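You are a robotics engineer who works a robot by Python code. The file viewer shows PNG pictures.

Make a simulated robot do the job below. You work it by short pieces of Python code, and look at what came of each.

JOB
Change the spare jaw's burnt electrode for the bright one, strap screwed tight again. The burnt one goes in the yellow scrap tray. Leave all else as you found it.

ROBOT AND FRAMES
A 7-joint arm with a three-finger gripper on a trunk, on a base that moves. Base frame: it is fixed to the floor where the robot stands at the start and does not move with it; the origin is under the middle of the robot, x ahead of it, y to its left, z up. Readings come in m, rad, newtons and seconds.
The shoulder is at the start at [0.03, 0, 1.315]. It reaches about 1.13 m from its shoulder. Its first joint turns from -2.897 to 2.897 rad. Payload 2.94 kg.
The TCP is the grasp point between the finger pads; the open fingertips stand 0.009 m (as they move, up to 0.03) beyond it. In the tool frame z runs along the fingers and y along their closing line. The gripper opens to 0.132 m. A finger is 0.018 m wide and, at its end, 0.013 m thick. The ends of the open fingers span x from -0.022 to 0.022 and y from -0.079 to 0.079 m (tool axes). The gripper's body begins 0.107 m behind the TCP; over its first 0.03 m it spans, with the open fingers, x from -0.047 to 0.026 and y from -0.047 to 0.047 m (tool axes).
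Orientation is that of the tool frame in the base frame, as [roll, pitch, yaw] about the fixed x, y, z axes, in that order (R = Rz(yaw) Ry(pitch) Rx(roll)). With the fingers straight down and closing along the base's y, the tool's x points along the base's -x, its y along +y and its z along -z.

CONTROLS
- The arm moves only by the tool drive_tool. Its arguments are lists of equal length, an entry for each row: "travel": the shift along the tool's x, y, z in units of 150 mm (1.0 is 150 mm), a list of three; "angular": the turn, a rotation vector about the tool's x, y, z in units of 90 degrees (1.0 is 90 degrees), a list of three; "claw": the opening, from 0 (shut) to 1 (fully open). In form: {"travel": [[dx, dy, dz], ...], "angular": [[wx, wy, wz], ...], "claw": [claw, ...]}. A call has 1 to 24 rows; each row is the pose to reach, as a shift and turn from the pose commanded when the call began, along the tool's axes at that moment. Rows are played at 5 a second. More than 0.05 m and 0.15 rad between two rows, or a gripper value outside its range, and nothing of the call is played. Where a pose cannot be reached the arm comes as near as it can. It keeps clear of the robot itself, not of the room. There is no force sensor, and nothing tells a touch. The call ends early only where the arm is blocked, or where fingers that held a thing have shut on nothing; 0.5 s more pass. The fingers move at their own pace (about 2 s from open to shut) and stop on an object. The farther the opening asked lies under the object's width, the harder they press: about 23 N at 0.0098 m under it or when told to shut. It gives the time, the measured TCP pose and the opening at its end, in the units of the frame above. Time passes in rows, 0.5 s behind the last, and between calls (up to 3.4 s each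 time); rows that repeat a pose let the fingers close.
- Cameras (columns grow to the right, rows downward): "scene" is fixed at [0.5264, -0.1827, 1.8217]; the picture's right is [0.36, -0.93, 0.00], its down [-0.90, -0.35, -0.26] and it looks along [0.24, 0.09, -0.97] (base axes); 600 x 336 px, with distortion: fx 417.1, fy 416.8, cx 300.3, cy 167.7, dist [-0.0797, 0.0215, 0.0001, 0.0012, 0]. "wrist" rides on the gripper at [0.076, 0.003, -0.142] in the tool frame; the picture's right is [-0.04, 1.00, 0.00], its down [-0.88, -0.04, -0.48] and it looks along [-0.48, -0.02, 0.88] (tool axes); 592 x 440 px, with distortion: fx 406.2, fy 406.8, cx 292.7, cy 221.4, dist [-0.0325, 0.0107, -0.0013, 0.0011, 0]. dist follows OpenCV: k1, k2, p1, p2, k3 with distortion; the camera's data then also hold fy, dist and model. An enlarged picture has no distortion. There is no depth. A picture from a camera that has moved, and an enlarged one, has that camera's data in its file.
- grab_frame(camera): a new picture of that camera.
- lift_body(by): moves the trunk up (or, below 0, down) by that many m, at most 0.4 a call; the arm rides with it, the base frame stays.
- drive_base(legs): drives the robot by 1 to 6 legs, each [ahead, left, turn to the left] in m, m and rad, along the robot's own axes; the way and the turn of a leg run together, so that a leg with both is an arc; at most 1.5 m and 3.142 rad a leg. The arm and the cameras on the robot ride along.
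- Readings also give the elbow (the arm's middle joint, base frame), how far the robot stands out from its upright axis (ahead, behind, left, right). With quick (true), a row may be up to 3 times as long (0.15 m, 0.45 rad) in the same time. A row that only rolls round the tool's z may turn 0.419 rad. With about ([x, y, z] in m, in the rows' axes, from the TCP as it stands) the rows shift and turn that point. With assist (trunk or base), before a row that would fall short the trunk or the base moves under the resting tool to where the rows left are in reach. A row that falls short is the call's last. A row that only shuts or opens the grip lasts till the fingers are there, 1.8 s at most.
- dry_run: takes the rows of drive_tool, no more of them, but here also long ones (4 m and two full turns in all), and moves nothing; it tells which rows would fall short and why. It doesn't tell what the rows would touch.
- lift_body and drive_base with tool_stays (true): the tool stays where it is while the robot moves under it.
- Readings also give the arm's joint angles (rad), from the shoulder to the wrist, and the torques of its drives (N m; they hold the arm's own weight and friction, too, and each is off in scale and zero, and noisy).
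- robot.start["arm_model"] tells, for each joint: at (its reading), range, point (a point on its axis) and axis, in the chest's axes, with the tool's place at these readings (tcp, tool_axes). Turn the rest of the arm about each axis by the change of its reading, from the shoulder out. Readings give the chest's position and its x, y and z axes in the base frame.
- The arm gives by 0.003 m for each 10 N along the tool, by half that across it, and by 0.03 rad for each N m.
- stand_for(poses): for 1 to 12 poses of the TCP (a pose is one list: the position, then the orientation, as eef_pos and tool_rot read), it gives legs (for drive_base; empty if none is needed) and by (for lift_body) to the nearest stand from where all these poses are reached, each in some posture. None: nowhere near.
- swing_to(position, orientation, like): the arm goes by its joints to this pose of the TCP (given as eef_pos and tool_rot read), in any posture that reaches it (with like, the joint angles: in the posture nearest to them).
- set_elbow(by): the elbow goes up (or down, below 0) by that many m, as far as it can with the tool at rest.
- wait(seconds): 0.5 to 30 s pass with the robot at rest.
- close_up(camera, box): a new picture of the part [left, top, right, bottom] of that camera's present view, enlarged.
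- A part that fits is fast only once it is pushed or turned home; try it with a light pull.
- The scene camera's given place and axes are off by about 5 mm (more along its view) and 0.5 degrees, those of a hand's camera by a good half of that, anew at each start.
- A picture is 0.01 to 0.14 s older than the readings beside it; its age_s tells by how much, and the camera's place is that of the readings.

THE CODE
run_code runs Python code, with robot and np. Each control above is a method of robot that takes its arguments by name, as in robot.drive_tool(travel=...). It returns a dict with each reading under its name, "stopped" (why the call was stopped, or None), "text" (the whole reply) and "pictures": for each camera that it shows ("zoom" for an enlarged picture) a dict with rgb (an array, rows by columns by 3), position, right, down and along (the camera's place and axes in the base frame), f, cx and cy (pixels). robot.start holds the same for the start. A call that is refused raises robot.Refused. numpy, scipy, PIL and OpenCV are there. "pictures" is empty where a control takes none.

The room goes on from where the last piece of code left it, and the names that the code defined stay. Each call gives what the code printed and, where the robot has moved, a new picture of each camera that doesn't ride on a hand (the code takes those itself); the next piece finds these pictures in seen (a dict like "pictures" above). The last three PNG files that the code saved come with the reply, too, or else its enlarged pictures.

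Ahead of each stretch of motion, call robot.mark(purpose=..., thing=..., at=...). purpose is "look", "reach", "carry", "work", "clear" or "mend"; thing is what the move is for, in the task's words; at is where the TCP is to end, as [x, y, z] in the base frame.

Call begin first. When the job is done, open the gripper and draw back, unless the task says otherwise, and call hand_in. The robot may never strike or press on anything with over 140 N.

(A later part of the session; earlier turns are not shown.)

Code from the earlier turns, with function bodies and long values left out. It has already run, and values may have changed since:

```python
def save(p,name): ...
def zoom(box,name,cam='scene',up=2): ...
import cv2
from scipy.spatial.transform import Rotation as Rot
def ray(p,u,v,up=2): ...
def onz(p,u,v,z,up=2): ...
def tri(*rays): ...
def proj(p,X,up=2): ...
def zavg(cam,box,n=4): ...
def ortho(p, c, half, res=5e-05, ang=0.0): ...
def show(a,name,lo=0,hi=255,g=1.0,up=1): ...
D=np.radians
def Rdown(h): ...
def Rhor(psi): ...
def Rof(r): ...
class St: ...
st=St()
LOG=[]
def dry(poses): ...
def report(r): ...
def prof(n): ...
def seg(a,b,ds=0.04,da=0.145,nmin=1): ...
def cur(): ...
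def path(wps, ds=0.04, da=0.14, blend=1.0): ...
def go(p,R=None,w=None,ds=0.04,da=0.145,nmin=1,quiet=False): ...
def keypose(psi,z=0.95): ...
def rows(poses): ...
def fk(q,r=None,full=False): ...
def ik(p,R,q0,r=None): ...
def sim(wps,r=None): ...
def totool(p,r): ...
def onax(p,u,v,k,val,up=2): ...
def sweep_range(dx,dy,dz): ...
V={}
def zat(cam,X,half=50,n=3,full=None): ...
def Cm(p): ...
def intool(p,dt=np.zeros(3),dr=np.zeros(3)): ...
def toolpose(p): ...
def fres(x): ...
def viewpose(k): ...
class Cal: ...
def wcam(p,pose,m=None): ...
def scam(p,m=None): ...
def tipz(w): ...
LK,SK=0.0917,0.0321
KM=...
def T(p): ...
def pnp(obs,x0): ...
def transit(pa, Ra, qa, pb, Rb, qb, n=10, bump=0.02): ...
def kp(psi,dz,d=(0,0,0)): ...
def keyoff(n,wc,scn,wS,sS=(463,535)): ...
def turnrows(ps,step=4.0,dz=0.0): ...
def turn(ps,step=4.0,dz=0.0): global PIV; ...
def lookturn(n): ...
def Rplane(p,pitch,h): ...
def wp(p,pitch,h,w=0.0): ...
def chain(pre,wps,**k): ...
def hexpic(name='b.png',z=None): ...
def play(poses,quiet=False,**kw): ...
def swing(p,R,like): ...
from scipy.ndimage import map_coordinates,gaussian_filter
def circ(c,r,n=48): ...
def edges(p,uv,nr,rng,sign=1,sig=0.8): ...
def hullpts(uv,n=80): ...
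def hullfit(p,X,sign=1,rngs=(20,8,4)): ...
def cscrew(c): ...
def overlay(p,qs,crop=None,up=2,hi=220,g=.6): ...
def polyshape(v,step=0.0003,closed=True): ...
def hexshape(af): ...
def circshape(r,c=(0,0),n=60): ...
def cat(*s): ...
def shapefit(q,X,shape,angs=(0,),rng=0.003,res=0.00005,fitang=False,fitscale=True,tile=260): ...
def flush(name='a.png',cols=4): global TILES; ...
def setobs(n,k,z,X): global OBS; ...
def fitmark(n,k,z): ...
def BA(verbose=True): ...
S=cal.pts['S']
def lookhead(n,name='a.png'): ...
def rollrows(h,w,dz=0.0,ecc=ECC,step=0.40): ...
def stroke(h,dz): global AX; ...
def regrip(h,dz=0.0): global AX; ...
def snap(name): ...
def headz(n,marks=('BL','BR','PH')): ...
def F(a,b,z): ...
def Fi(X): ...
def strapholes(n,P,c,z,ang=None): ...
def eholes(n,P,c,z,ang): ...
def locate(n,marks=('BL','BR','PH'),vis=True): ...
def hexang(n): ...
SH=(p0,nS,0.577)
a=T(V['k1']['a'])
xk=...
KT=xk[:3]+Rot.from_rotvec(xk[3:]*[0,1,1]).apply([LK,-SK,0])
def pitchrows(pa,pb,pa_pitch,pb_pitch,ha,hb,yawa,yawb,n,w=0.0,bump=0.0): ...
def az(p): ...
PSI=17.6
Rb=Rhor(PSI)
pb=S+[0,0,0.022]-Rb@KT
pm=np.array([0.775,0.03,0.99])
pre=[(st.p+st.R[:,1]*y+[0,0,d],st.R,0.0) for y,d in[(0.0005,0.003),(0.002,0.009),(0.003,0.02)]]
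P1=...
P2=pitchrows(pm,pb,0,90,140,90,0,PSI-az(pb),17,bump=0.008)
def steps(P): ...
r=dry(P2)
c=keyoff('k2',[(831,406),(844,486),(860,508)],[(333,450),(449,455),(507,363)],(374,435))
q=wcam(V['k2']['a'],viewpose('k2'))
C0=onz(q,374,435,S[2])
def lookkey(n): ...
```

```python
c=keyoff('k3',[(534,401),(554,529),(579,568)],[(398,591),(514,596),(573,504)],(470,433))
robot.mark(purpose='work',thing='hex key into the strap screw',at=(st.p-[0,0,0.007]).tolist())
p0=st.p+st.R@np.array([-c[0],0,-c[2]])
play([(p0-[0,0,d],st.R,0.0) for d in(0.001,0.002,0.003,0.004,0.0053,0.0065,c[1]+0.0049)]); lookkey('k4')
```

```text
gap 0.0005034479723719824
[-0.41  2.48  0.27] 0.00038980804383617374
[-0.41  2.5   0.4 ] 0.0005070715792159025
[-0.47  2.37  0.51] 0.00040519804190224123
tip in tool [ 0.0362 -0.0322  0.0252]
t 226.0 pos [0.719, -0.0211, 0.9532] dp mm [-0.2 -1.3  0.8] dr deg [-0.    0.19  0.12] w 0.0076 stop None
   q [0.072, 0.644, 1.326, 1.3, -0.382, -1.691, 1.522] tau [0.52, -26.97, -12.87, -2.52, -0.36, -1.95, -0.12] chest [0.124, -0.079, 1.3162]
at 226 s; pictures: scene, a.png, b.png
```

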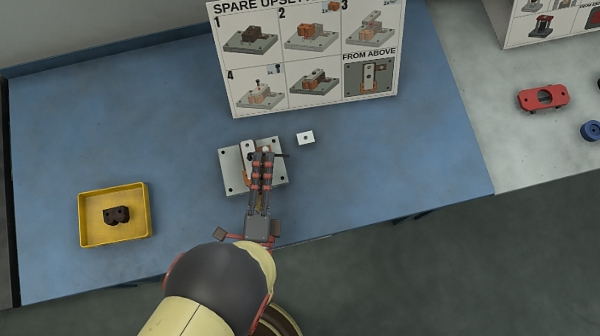

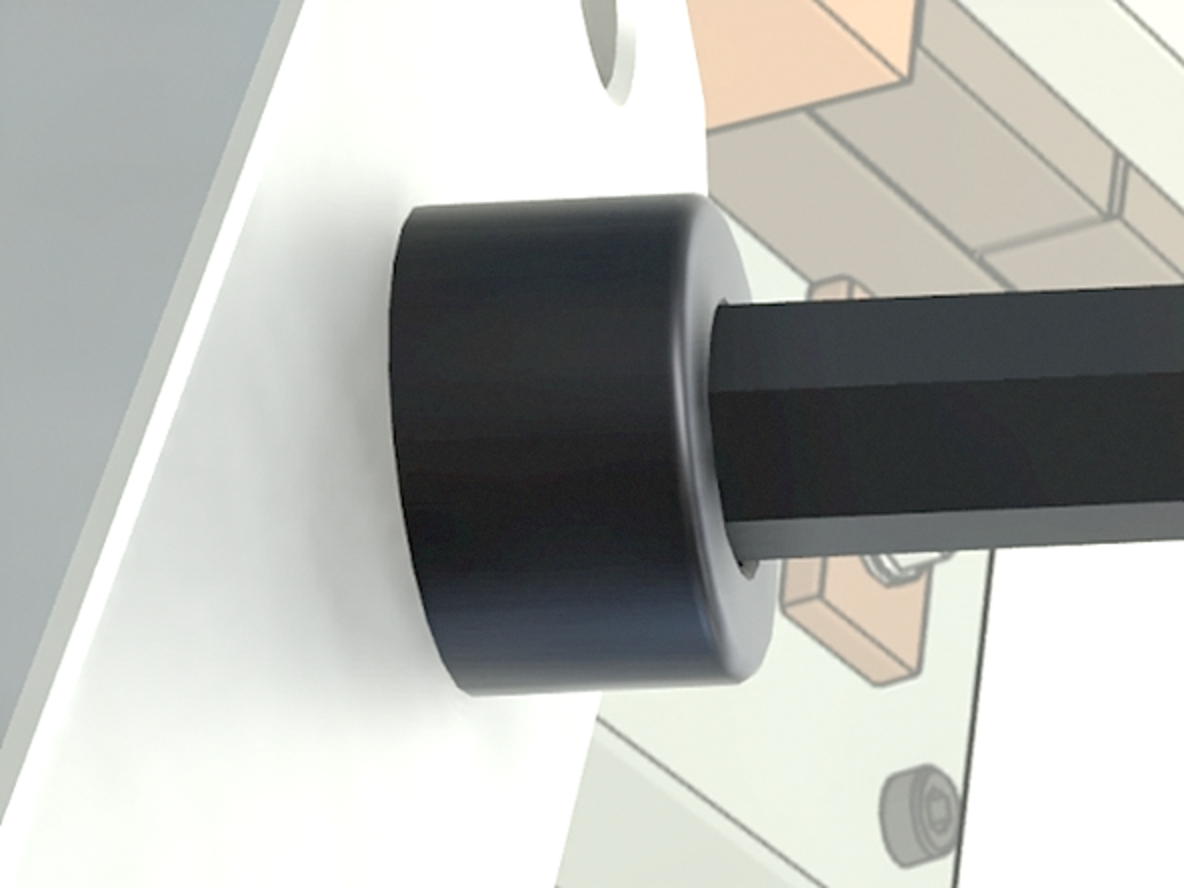

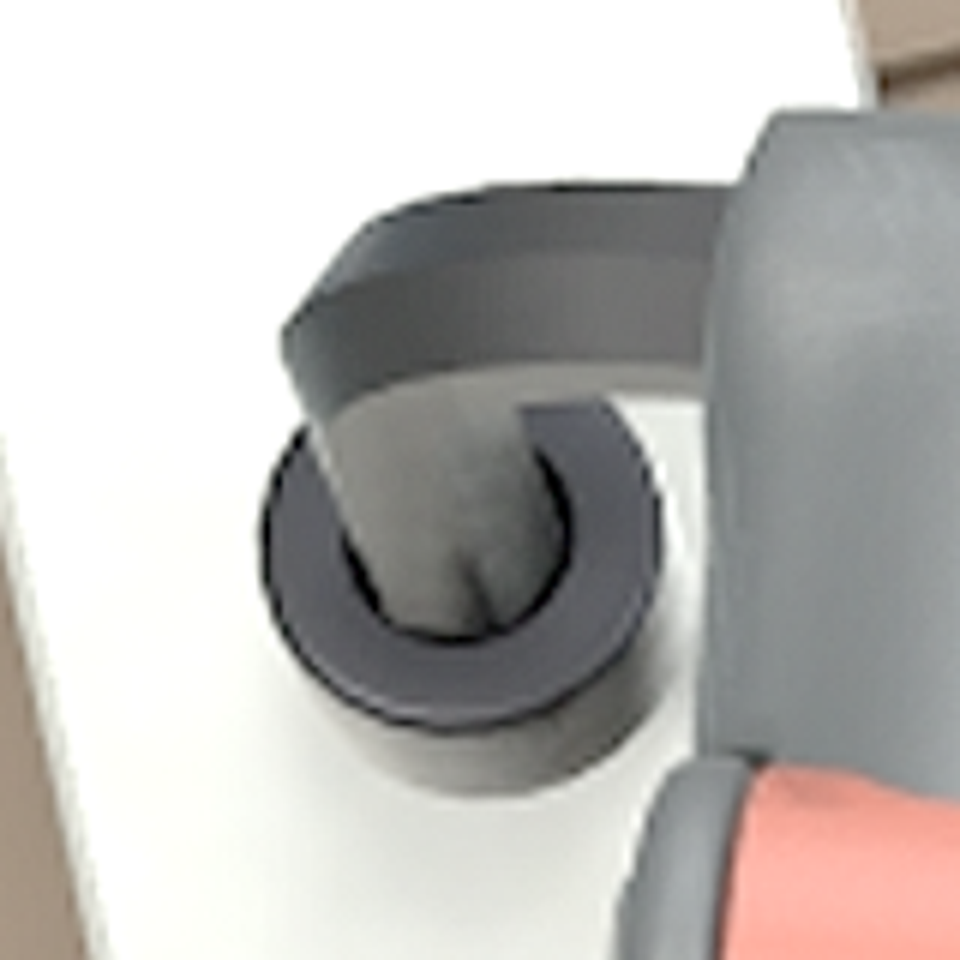

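```python
def shiftof(A,B,u,v,h=14):
    a=A[v-h:v+h,u-h:u+h].mean(2).astype(np.float32);b=B[v-h:v+h,u-h:u+h].mean(2).astype(np.float32)
    return cv2.findTransformECC(a,b,np.eye(2,3,dtype=np.float32),cv2.MOTION_TRANSLATION)[1][:,2].round(2)
for n in('t1','t2','t3'):print(n,shiftof(V['t0']['a']['avg'],V[n]['a']['avg'],293,245,8),shiftof(V['t0']['a']['avg'],V[n]['a']['avg'],302,422,10))
PIV=st.p+st.R@np.array([0.0362,-0.0322,0.0252])+0.0002*st.R[:,0]*-1
KT=np.array([0.050,-0.0322,0.0185]);p1=PIV-st.R@KT
play([(st.p.copy(),st.R,0.013)]+seg((st.p,st.R,0.013),(p1,st.R,0.013),ds=0.007)+[(p1,st.R,0.0)])
st.psi=17.6
def lookturn(n):
    snap(n);V[n]['load']=True
    V[n]['a']=zavg('wrist',[150,40,470,278],3);show(V[n]['a']['avg'],'a.png',0,160,.6,2)
    V[n]['s']=zavg('scene',[215,125,315,181],4)
    c=S+[0,0,0.0272]-0.035*st.R[:,0]
    o=ortho(scam(V[n]['s']),c,0.06,0.0001,D(st.psi))[400:800].copy();V[n]['o']=o.copy();o[199:201,::8]=[255,0,0];o[::8,249:251]=[255,0,0];show(o,'b.png',0,200,.6)
lookturn('u0')
```

```text
t1 [ 0.07 -0.07] [-0.13 -0.06]
t2 [-0.09 -0.14] [ 0.29 -0.52]
t3 [-0.83 -1.11] [-0.17 -1.22]
t 228.6 pos [0.7292, -0.0316, 0.9526] dp mm [-0.6 -0.5  0.2] dr deg [0.05 0.21 0.23] w 0.0072 stop None
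   q [0.105, 0.653, 1.311, 1.285, -0.415, -1.669, 1.529] tau [1.75, -27.41, -12.74, -3.71, 0.14, -2.16, -0.23] chest [0.1241, -0.0787, 1.3163]
at 229 s; pictures: scene, a.png, b.png
```

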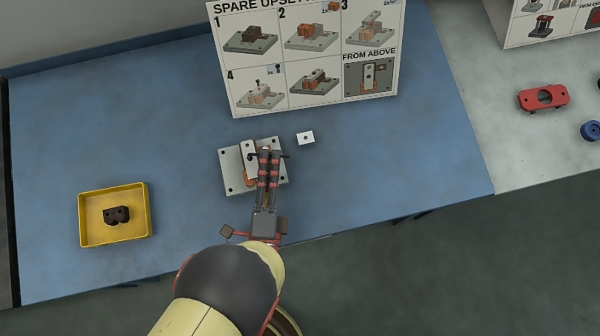

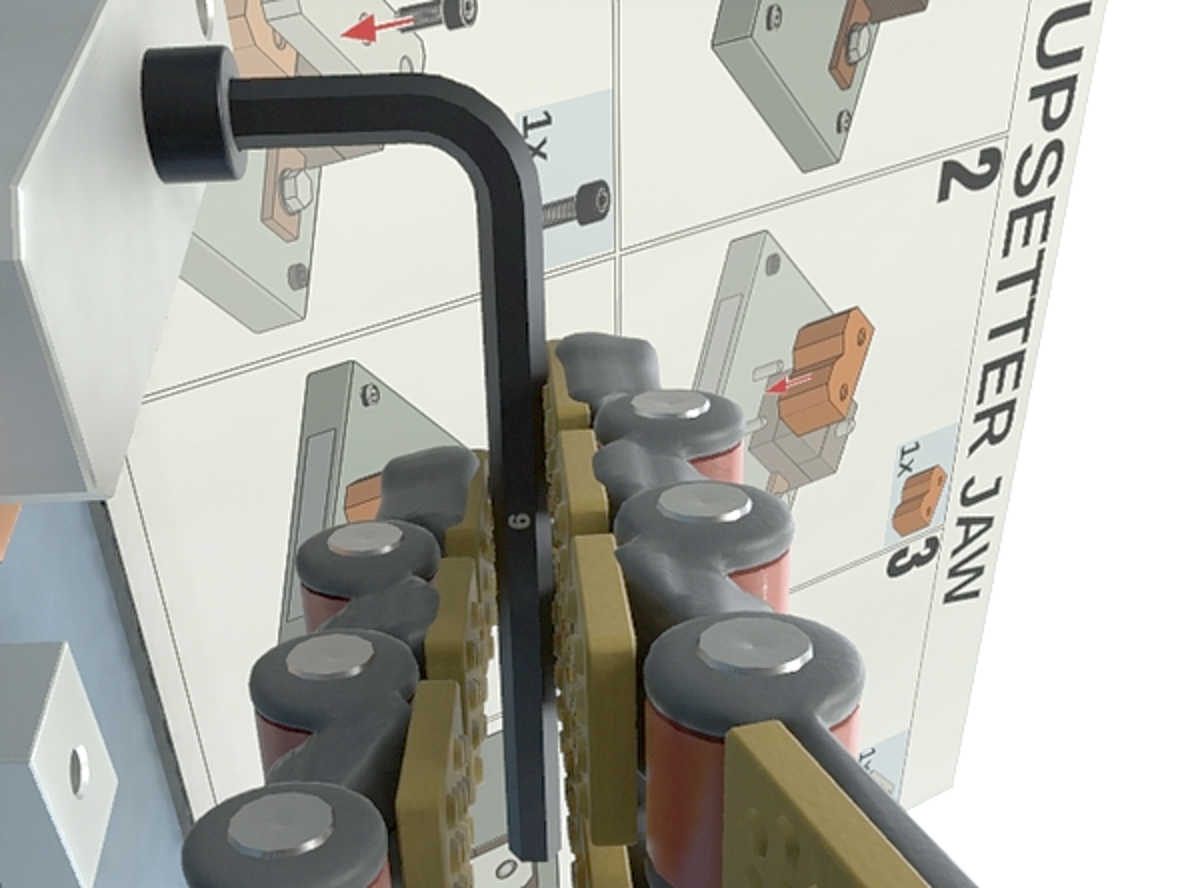

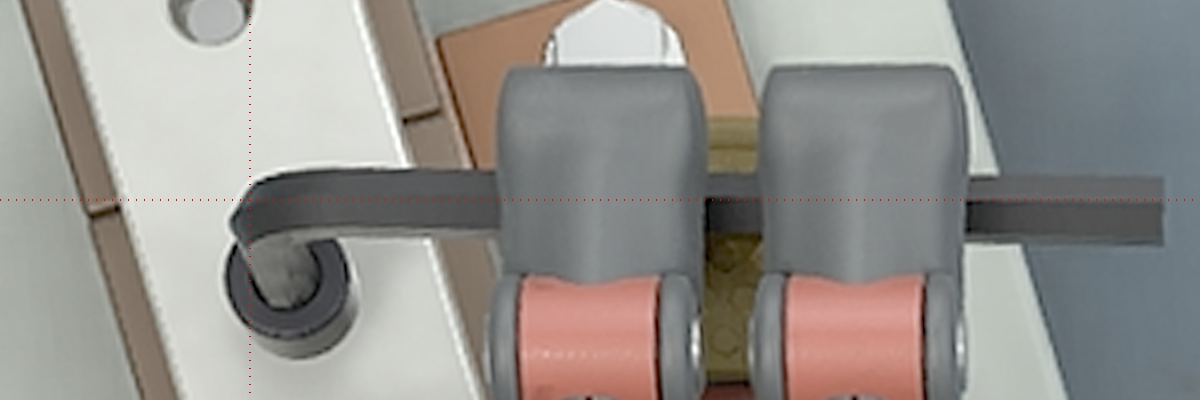

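```python
def keyangle(n):
    o=np.sqrt(np.clip(V[n]['o'],0,255)+2).mean(2);out=[]
    for c0,c1 in((350,400),(1040,1130)):
        g=np.gradient(gaussian_filter(o[:,c0:c1].mean(1),2));r=np.arange(60,260);top=r[(-g[r]+g[r+67]).argmax()]
        rr=np.arange(top-5,top+6);w=np.clip(-g[rr],0,None)**2;out.append(((c0+c1)/2,(rr*w).sum()/w.sum()))
    rel=-np.degrees(np.arctan2(out[1][1]-out[0][1],out[1][0]-out[0][0]));print('  hand',st.psi,'key',round(st.psi+rel,2),'rows',np.round([o[1] for o in out],1));return st.psi+rel
keyangle('u0')
robot.mark(purpose='work',thing='tighten the strap screw with the hex key',at=(PIV-Rhor(0)@KT).tolist())
turn(9.5,2.5,-0.0003);lookturn('u1');keyangle('u1')
```

```text
hand 17.6 key 17.0 rows [167.7 175.2]
t 229.9 pos [0.7222, -0.03, 0.9527] dp mm [-0.1  0.2  0.6] dr deg [ 0.16 -0.25  0.31] w 0.0072 stop None
   q [-0.01, 0.648, 1.333, 1.302, -0.161, -1.719, 1.55] tau [1.48, -25.53, -11.4, -1.58, -0.55, -1.76, -0.16] chest [0.124, -0.0797, 1.3167]
  hand 9.5 key 9.8 rows [164.1 160.4]
at 230 s; pictures: scene, a.png, b.png
```

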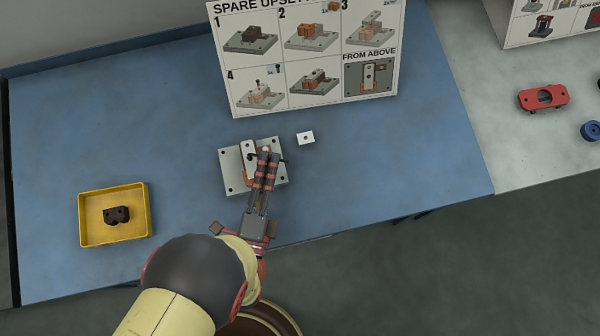

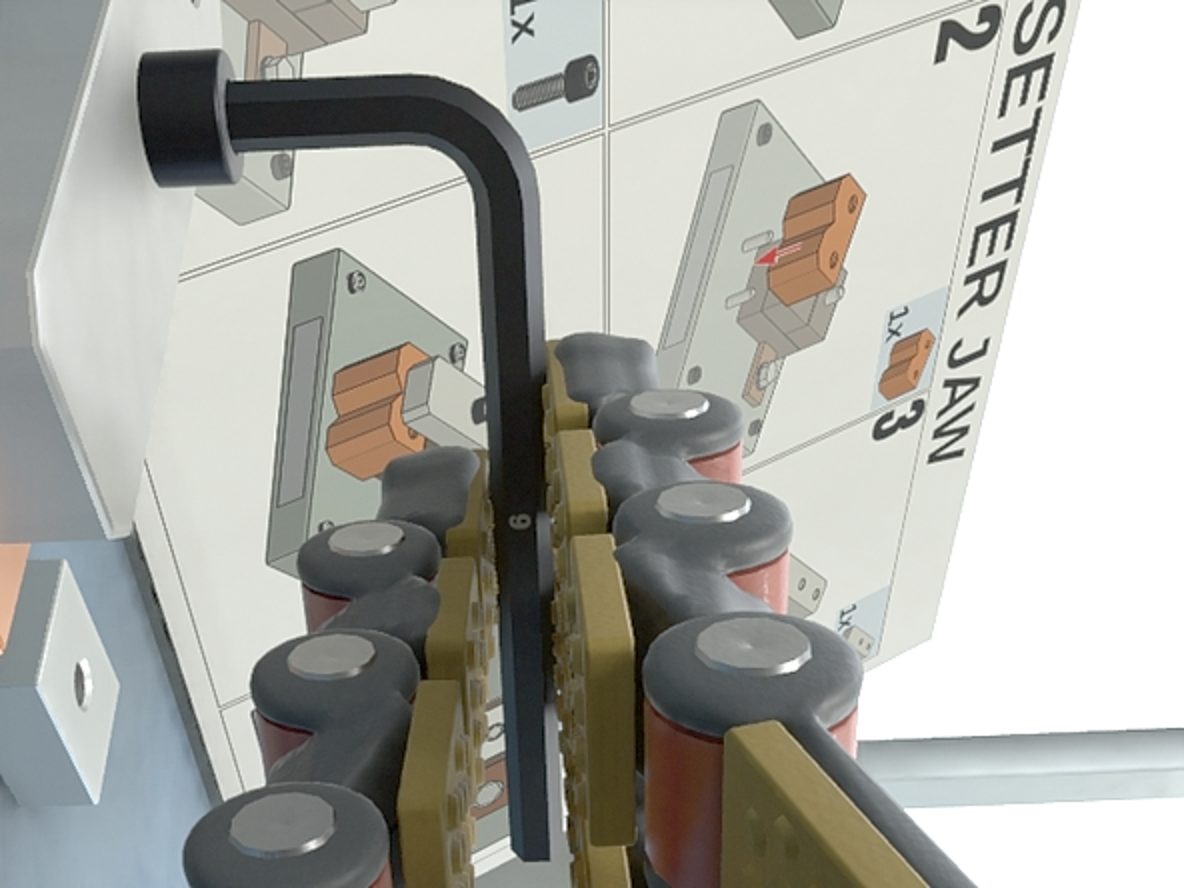

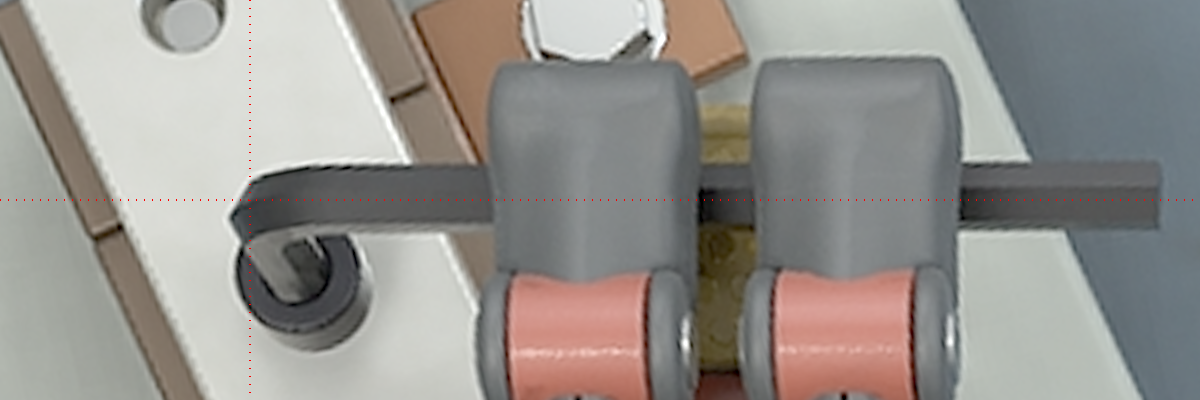

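```python
turn(3.5,2.0,-0.0002);lookturn('u2');keyangle('u2')
V['u2']['h']=zavg('wrist',[175,45,255,105],4);show(V['u2']['h']['avg'],'c.png',0,120,.6,2)
```

```text
t 230.9 pos [0.7185, -0.0292, 0.9538] dp mm [ 1.6 -0.3  1.9] dr deg [ 0.06 -0.1   0.24] w 0.0072 stop None
   q [-0.108, 0.641, 1.342, 1.314, 0.045, -1.731, 1.581] tau [3.27, -24.58, -9.87, -0.84, 0.08, -2.09, -0.24] chest [0.1255, -0.078, 1.3167]
  hand 3.5 key 4.46 rows [163.5 151.6]
at 231 s; pictures: scene, a.png, b.png, c.png
```

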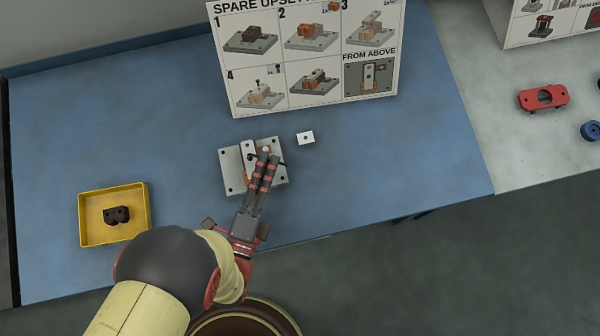

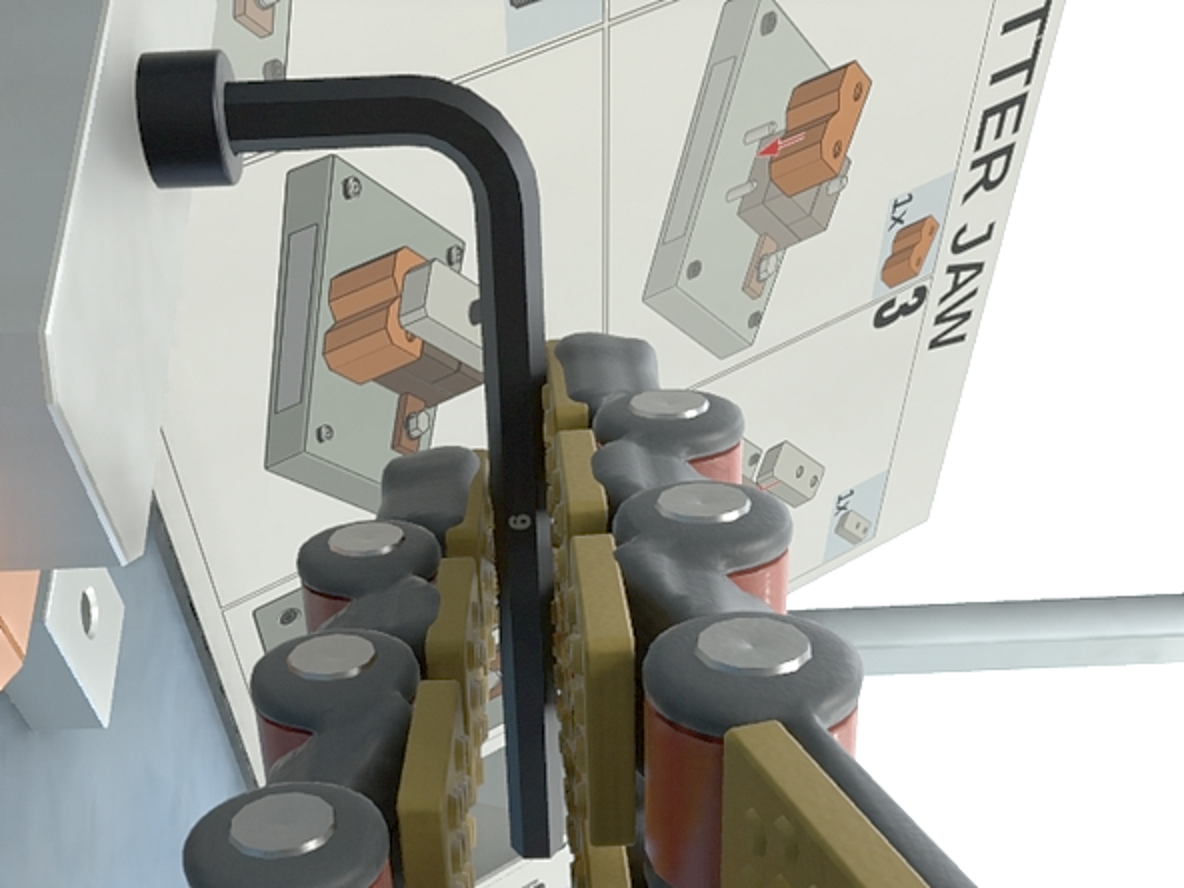

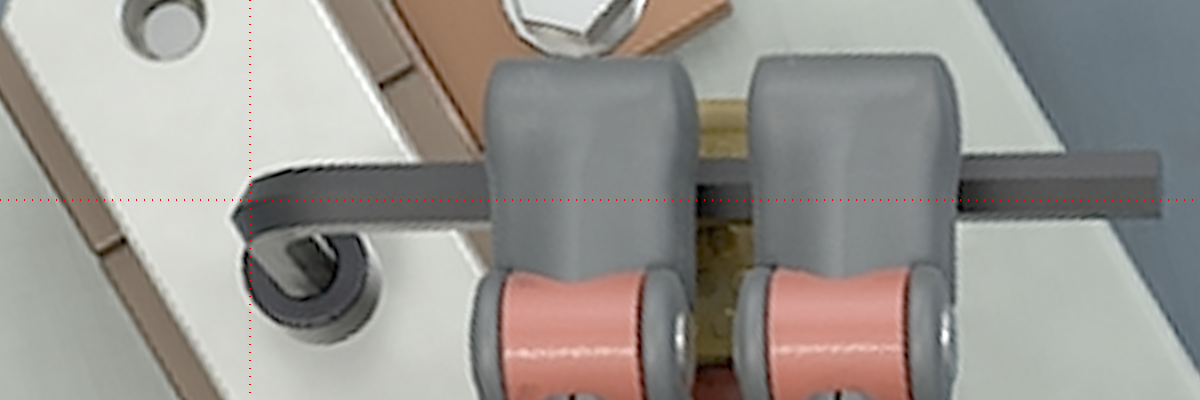

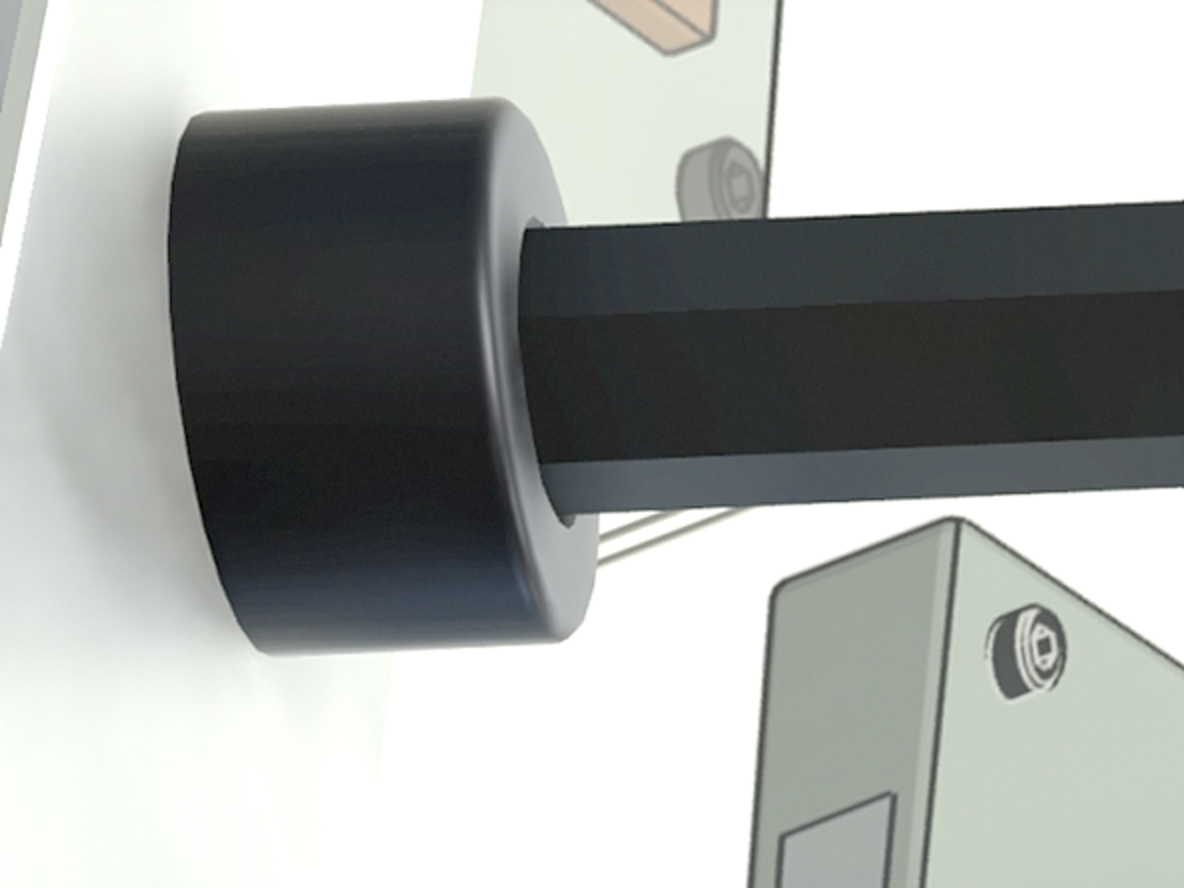

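```python
turn(-2.5,2.0,0);lookturn('u3');keyangle('u3')
V['u3']['h']=zavg('wrist',[175,45,255,105],4);show(V['u3']['h']['avg'],'c.png',0,120,.6,2)
```

```text
t 231.9 pos [0.713, -0.027, 0.9534] dp mm [1.4 0.  1.5] dr deg [ 0.11 -0.11  0.33] w 0.0069 stop None
   q [-0.208, 0.641, 1.344, 1.311, 0.251, -1.73, 1.613] tau [2.5, -24.18, -9.13, -0.24, 0.56, -2.19, -0.26] chest [0.1257, -0.0778, 1.3167]
  hand -2.5 key -1.3 rows [163.2 148.4]
at 232 s; pictures: scene, a.png, b.png, c.png
```

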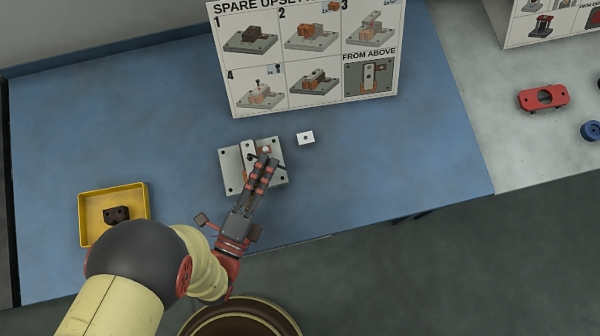

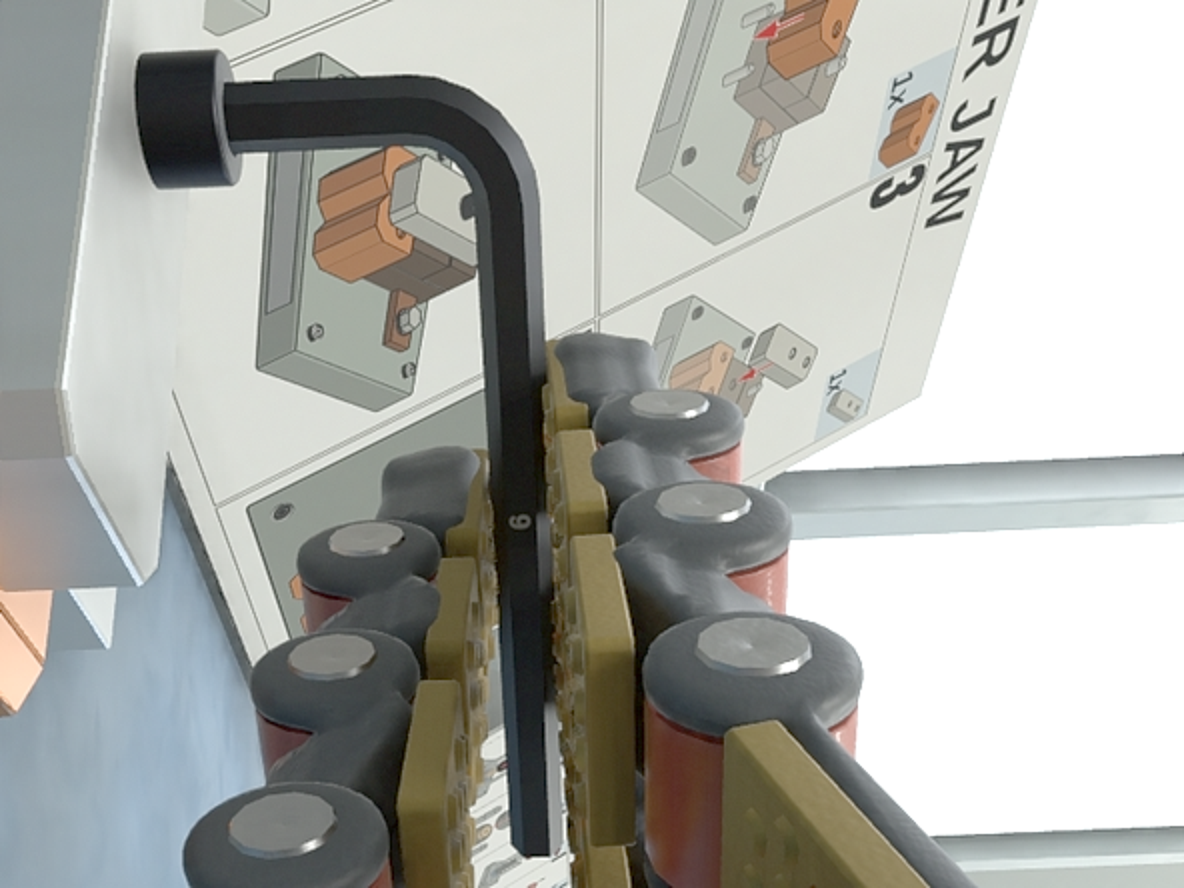

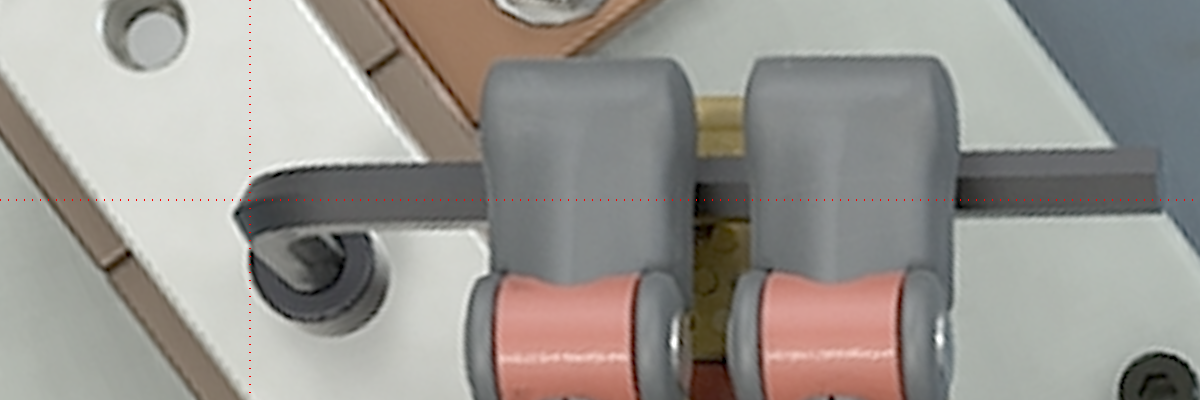

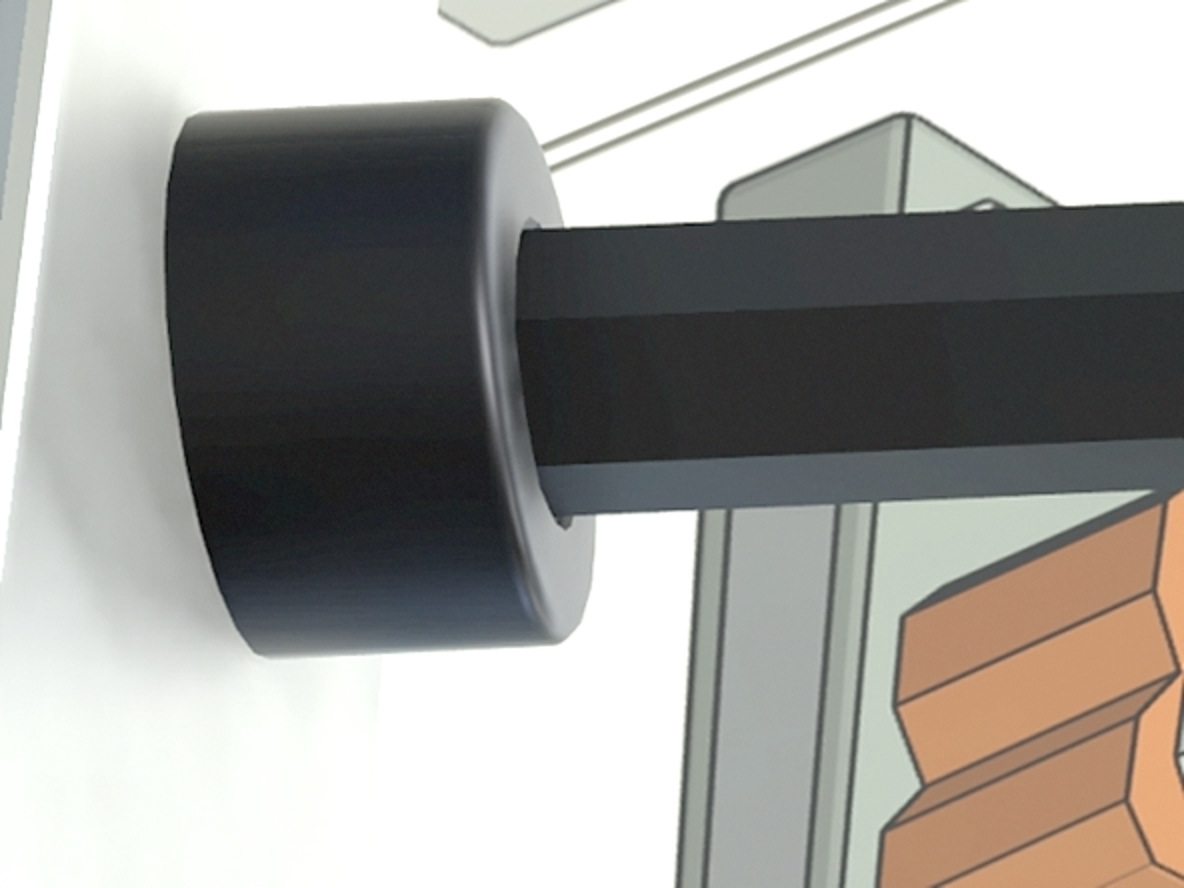

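```python
def gfeat(r):
    q=r['joint angles'];Pp,RT,J,pts=fk(q,r,True);out=np.zeros((7,6))
    for k,(X,j) in enumerate([(pts[2],2),(pts[3],3),(pts[5],4),(Pp,7),(Pp+0.1*RT[:,0],7),(pts[4],4)]):
        for i in range(j):out[i,k]=np.cross(J[3:,i],X-pts[i])[2]
    return out,J
free=[l[3] for l in LOG if l[3]['eef_pos'][2]-l[0][2]<0.002 and l[3]['time']<226.5 and not(22<l[3]['time']<29) and not(41<l[3]['time']<90) and not(157<l[3]['time']<207)]+[V[k]['r'] for k in('v5','v6','v7','k2','k3')]*3
G=np.array([gfeat(r)[0] for r in free]);Y=np.array([r['joint torques'] for r in free]);co=[np.linalg.lstsq(np.c_[G[:,i],np.ones(len(G))],Y[:,i],rcond=1e-3)[0] for i in range(7)]
def force(r):
    g,J=gfeat(r);d=np.array(r['joint torques'])-[np.r_[g[i],1]@co[i] for i in range(7)]
    w=1/np.array([1,1,1,1,.3,.3,.1]);f=np.linalg.lstsq(J[:3].T*w[:,None],d*w,rcond=None)[0];return (Rof(r).T@f).round(1),d.round(1)
for k in('v7','t0','t1','t2','t3','k3','k4','u0','u1','u2','u3'):print(k,*force(V[k]['r']))
```

```text
v7 [ 0.2 -0.   0.4] [ 0.   0.2 -0.2 -0.6 -0.1 -0.   0. ]
t0 [-0.9 -3.2  0.6] [ 0.7  1.9  1.2  0.1  0.2  0.8 -0.2]
t1 [-1.  -3.2  1.8] [ 0.4  0.8  0.3  0.3  0.2  0.9 -0.2]
t2 [-3.  -1.  -2.8] [ 2.6  0.5 -0.1 -0.8  0.8  0.3 -0.2]
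t3 [-1.9 -2.9  0. ] [-0.1  0.7 -0.6  0.5 -0.2  1.  -0.3]
k3 [-0.3  0.2 -0.2] [-0.2 -0.4  0.6 -0.5  0.2 -0.1 -0. ]
k4 [ 0.2 -1.7  0.6] [-0.3  0.3  0.8  0.3 -0.   0.5  0. ]
u0 [-1.7 -1.1 -0.4] [ 1.   0.4  1.1 -0.7  0.5  0.3 -0.1]
u1 [ 0.5 -2.4 -1.5] [ 0.7  1.6  2.1  1.1 -0.3  0.7  0. ]
u2 [-1.9 -1.3 -4.3] [ 2.5  2.1  3.5  1.7  0.2  0.4 -0.1]
u3 [-2.6 -0.9 -5.5] [ 1.7  2.3  4.2  2.2  0.6  0.3 -0.1]
at 232 s; pictures: none, as the robot has not moved
```

```python
PIV=PIV+0.0003*st.R[:,0]
turn(-9.5,2.4,-0.0002);lookturn('u4');keyangle('u4');print(force(st.last))
V['u4']['h']=zavg('wrist',[175,45,255,105],4);show(V['u4']['h']['avg'],'c.png',0,120,.6,2)
```

```text
t 232.9 pos [0.7083, -0.0243, 0.9527] dp mm [ 2.5 -0.5  1. ] dr deg [-0.09 -0.55  0.23] w 0.0075 stop None
   q [-0.321, 0.648, 1.339, 1.295, 0.49, -1.707, 1.639] tau [-0.35, -23.69, -8.5, 1.08, -0.35, -1.36, -0.06] chest [0.126, -0.0781, 1.3167]
  hand -9.5 key -6.24 rows [158.9 118.4]
(array([ 1.1, -3.7, -6.7]), array([-1.1,  2.8,  4.9,  3.6, -0.5,  1.1,  0.1]))
at 233 s; pictures: scene, a.png, b.png, c.png
```

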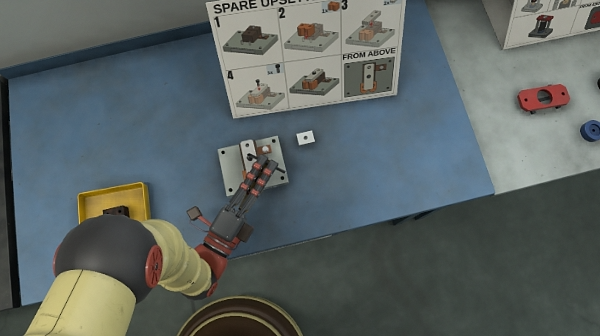

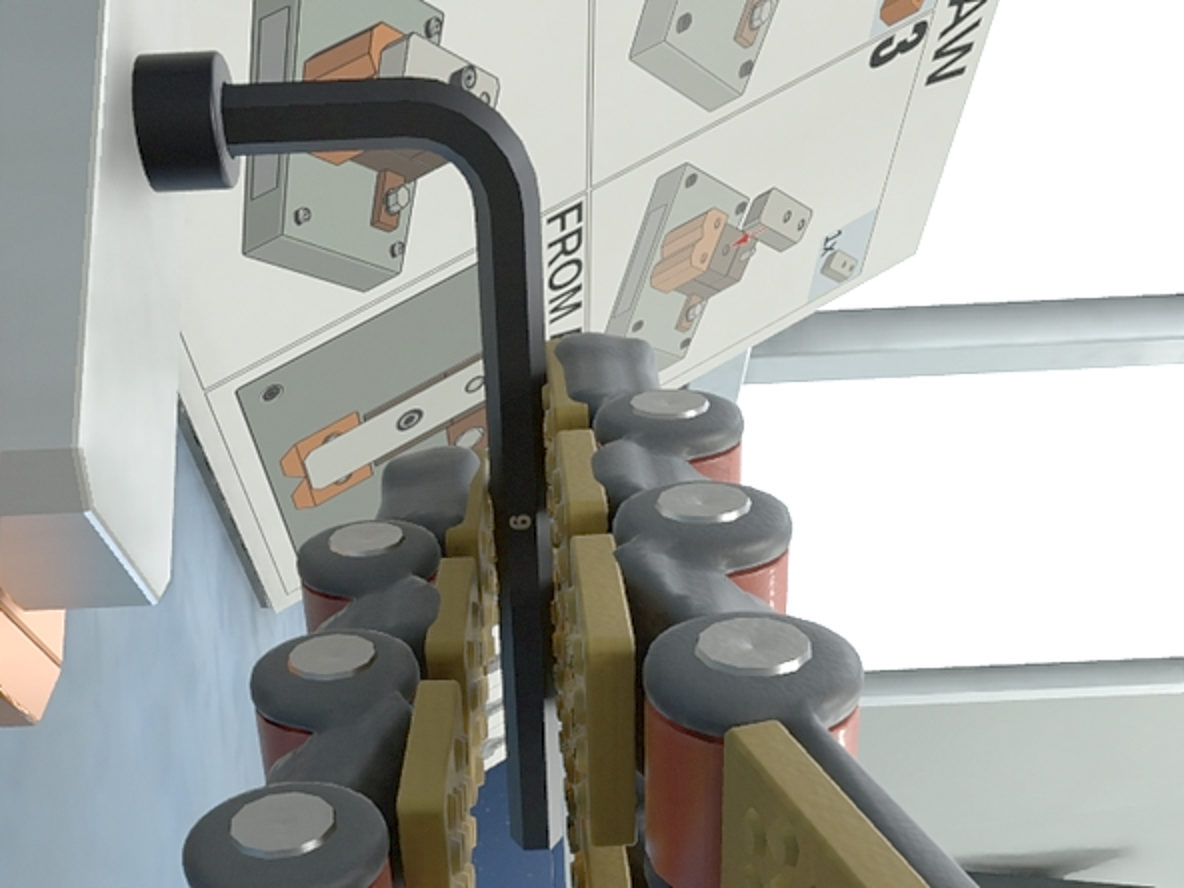

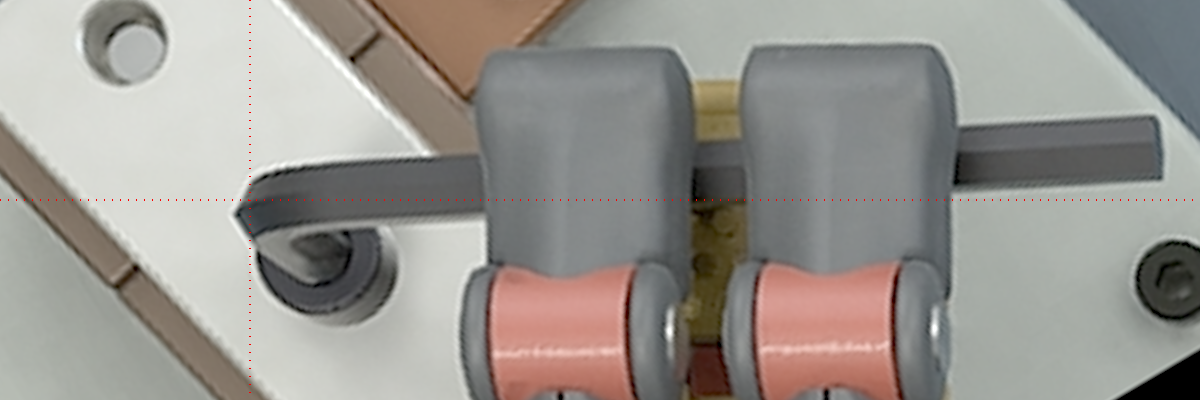

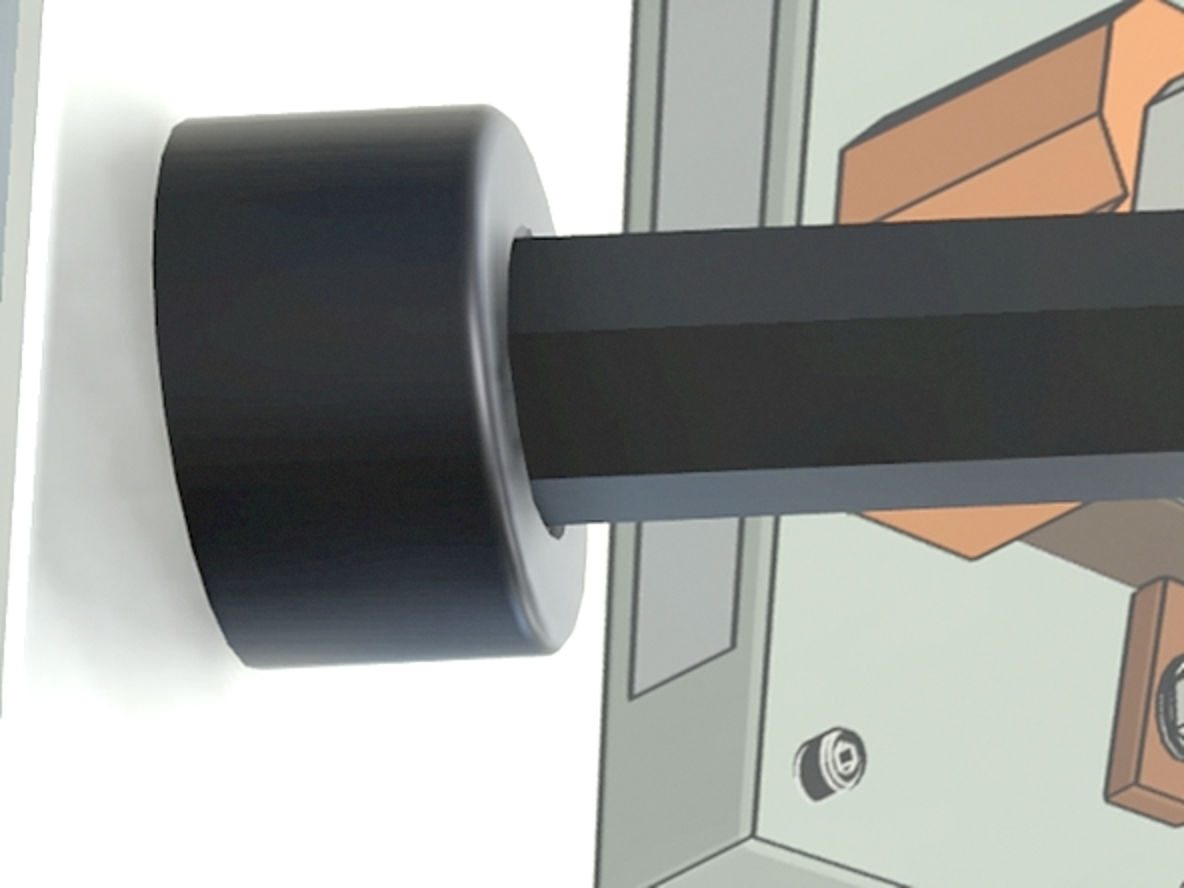

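```python
PIV0=PIV.copy();PIV=PIV-0.001*st.R[:,2]
turn(-11.5,1.0,0);lookturn('u5');keyangle('u5');print(force(st.last))
V['u5']['h']=zavg('wrist',[175,45,255,105],4);show(V['u5']['h']['avg'],'c.png',0,120,.6,2)
```

```text
t 233.7 pos [0.7071, -0.0235, 0.9533] dp mm [ 3.9 -0.8  1.6] dr deg [-0.19 -0.36  0.22] w 0.0075 stop None
   q [-0.353, 0.648, 1.333, 1.293, 0.557, -1.695, 1.642] tau [-1.14, -22.4, -8.53, 1.0, -0.04, -1.86, -0.12] chest [0.1254, -0.0785, 1.3177]
  hand -11.5 key -8.26 rows [159.8 119.6]
(array([ 0.6, -2.2, -9.4]), array([-1.9,  4.1,  5. ,  3.6, -0.2,  0.6,  0. ]))
at 234 s; pictures: scene, a.png, b.png, c.png
```

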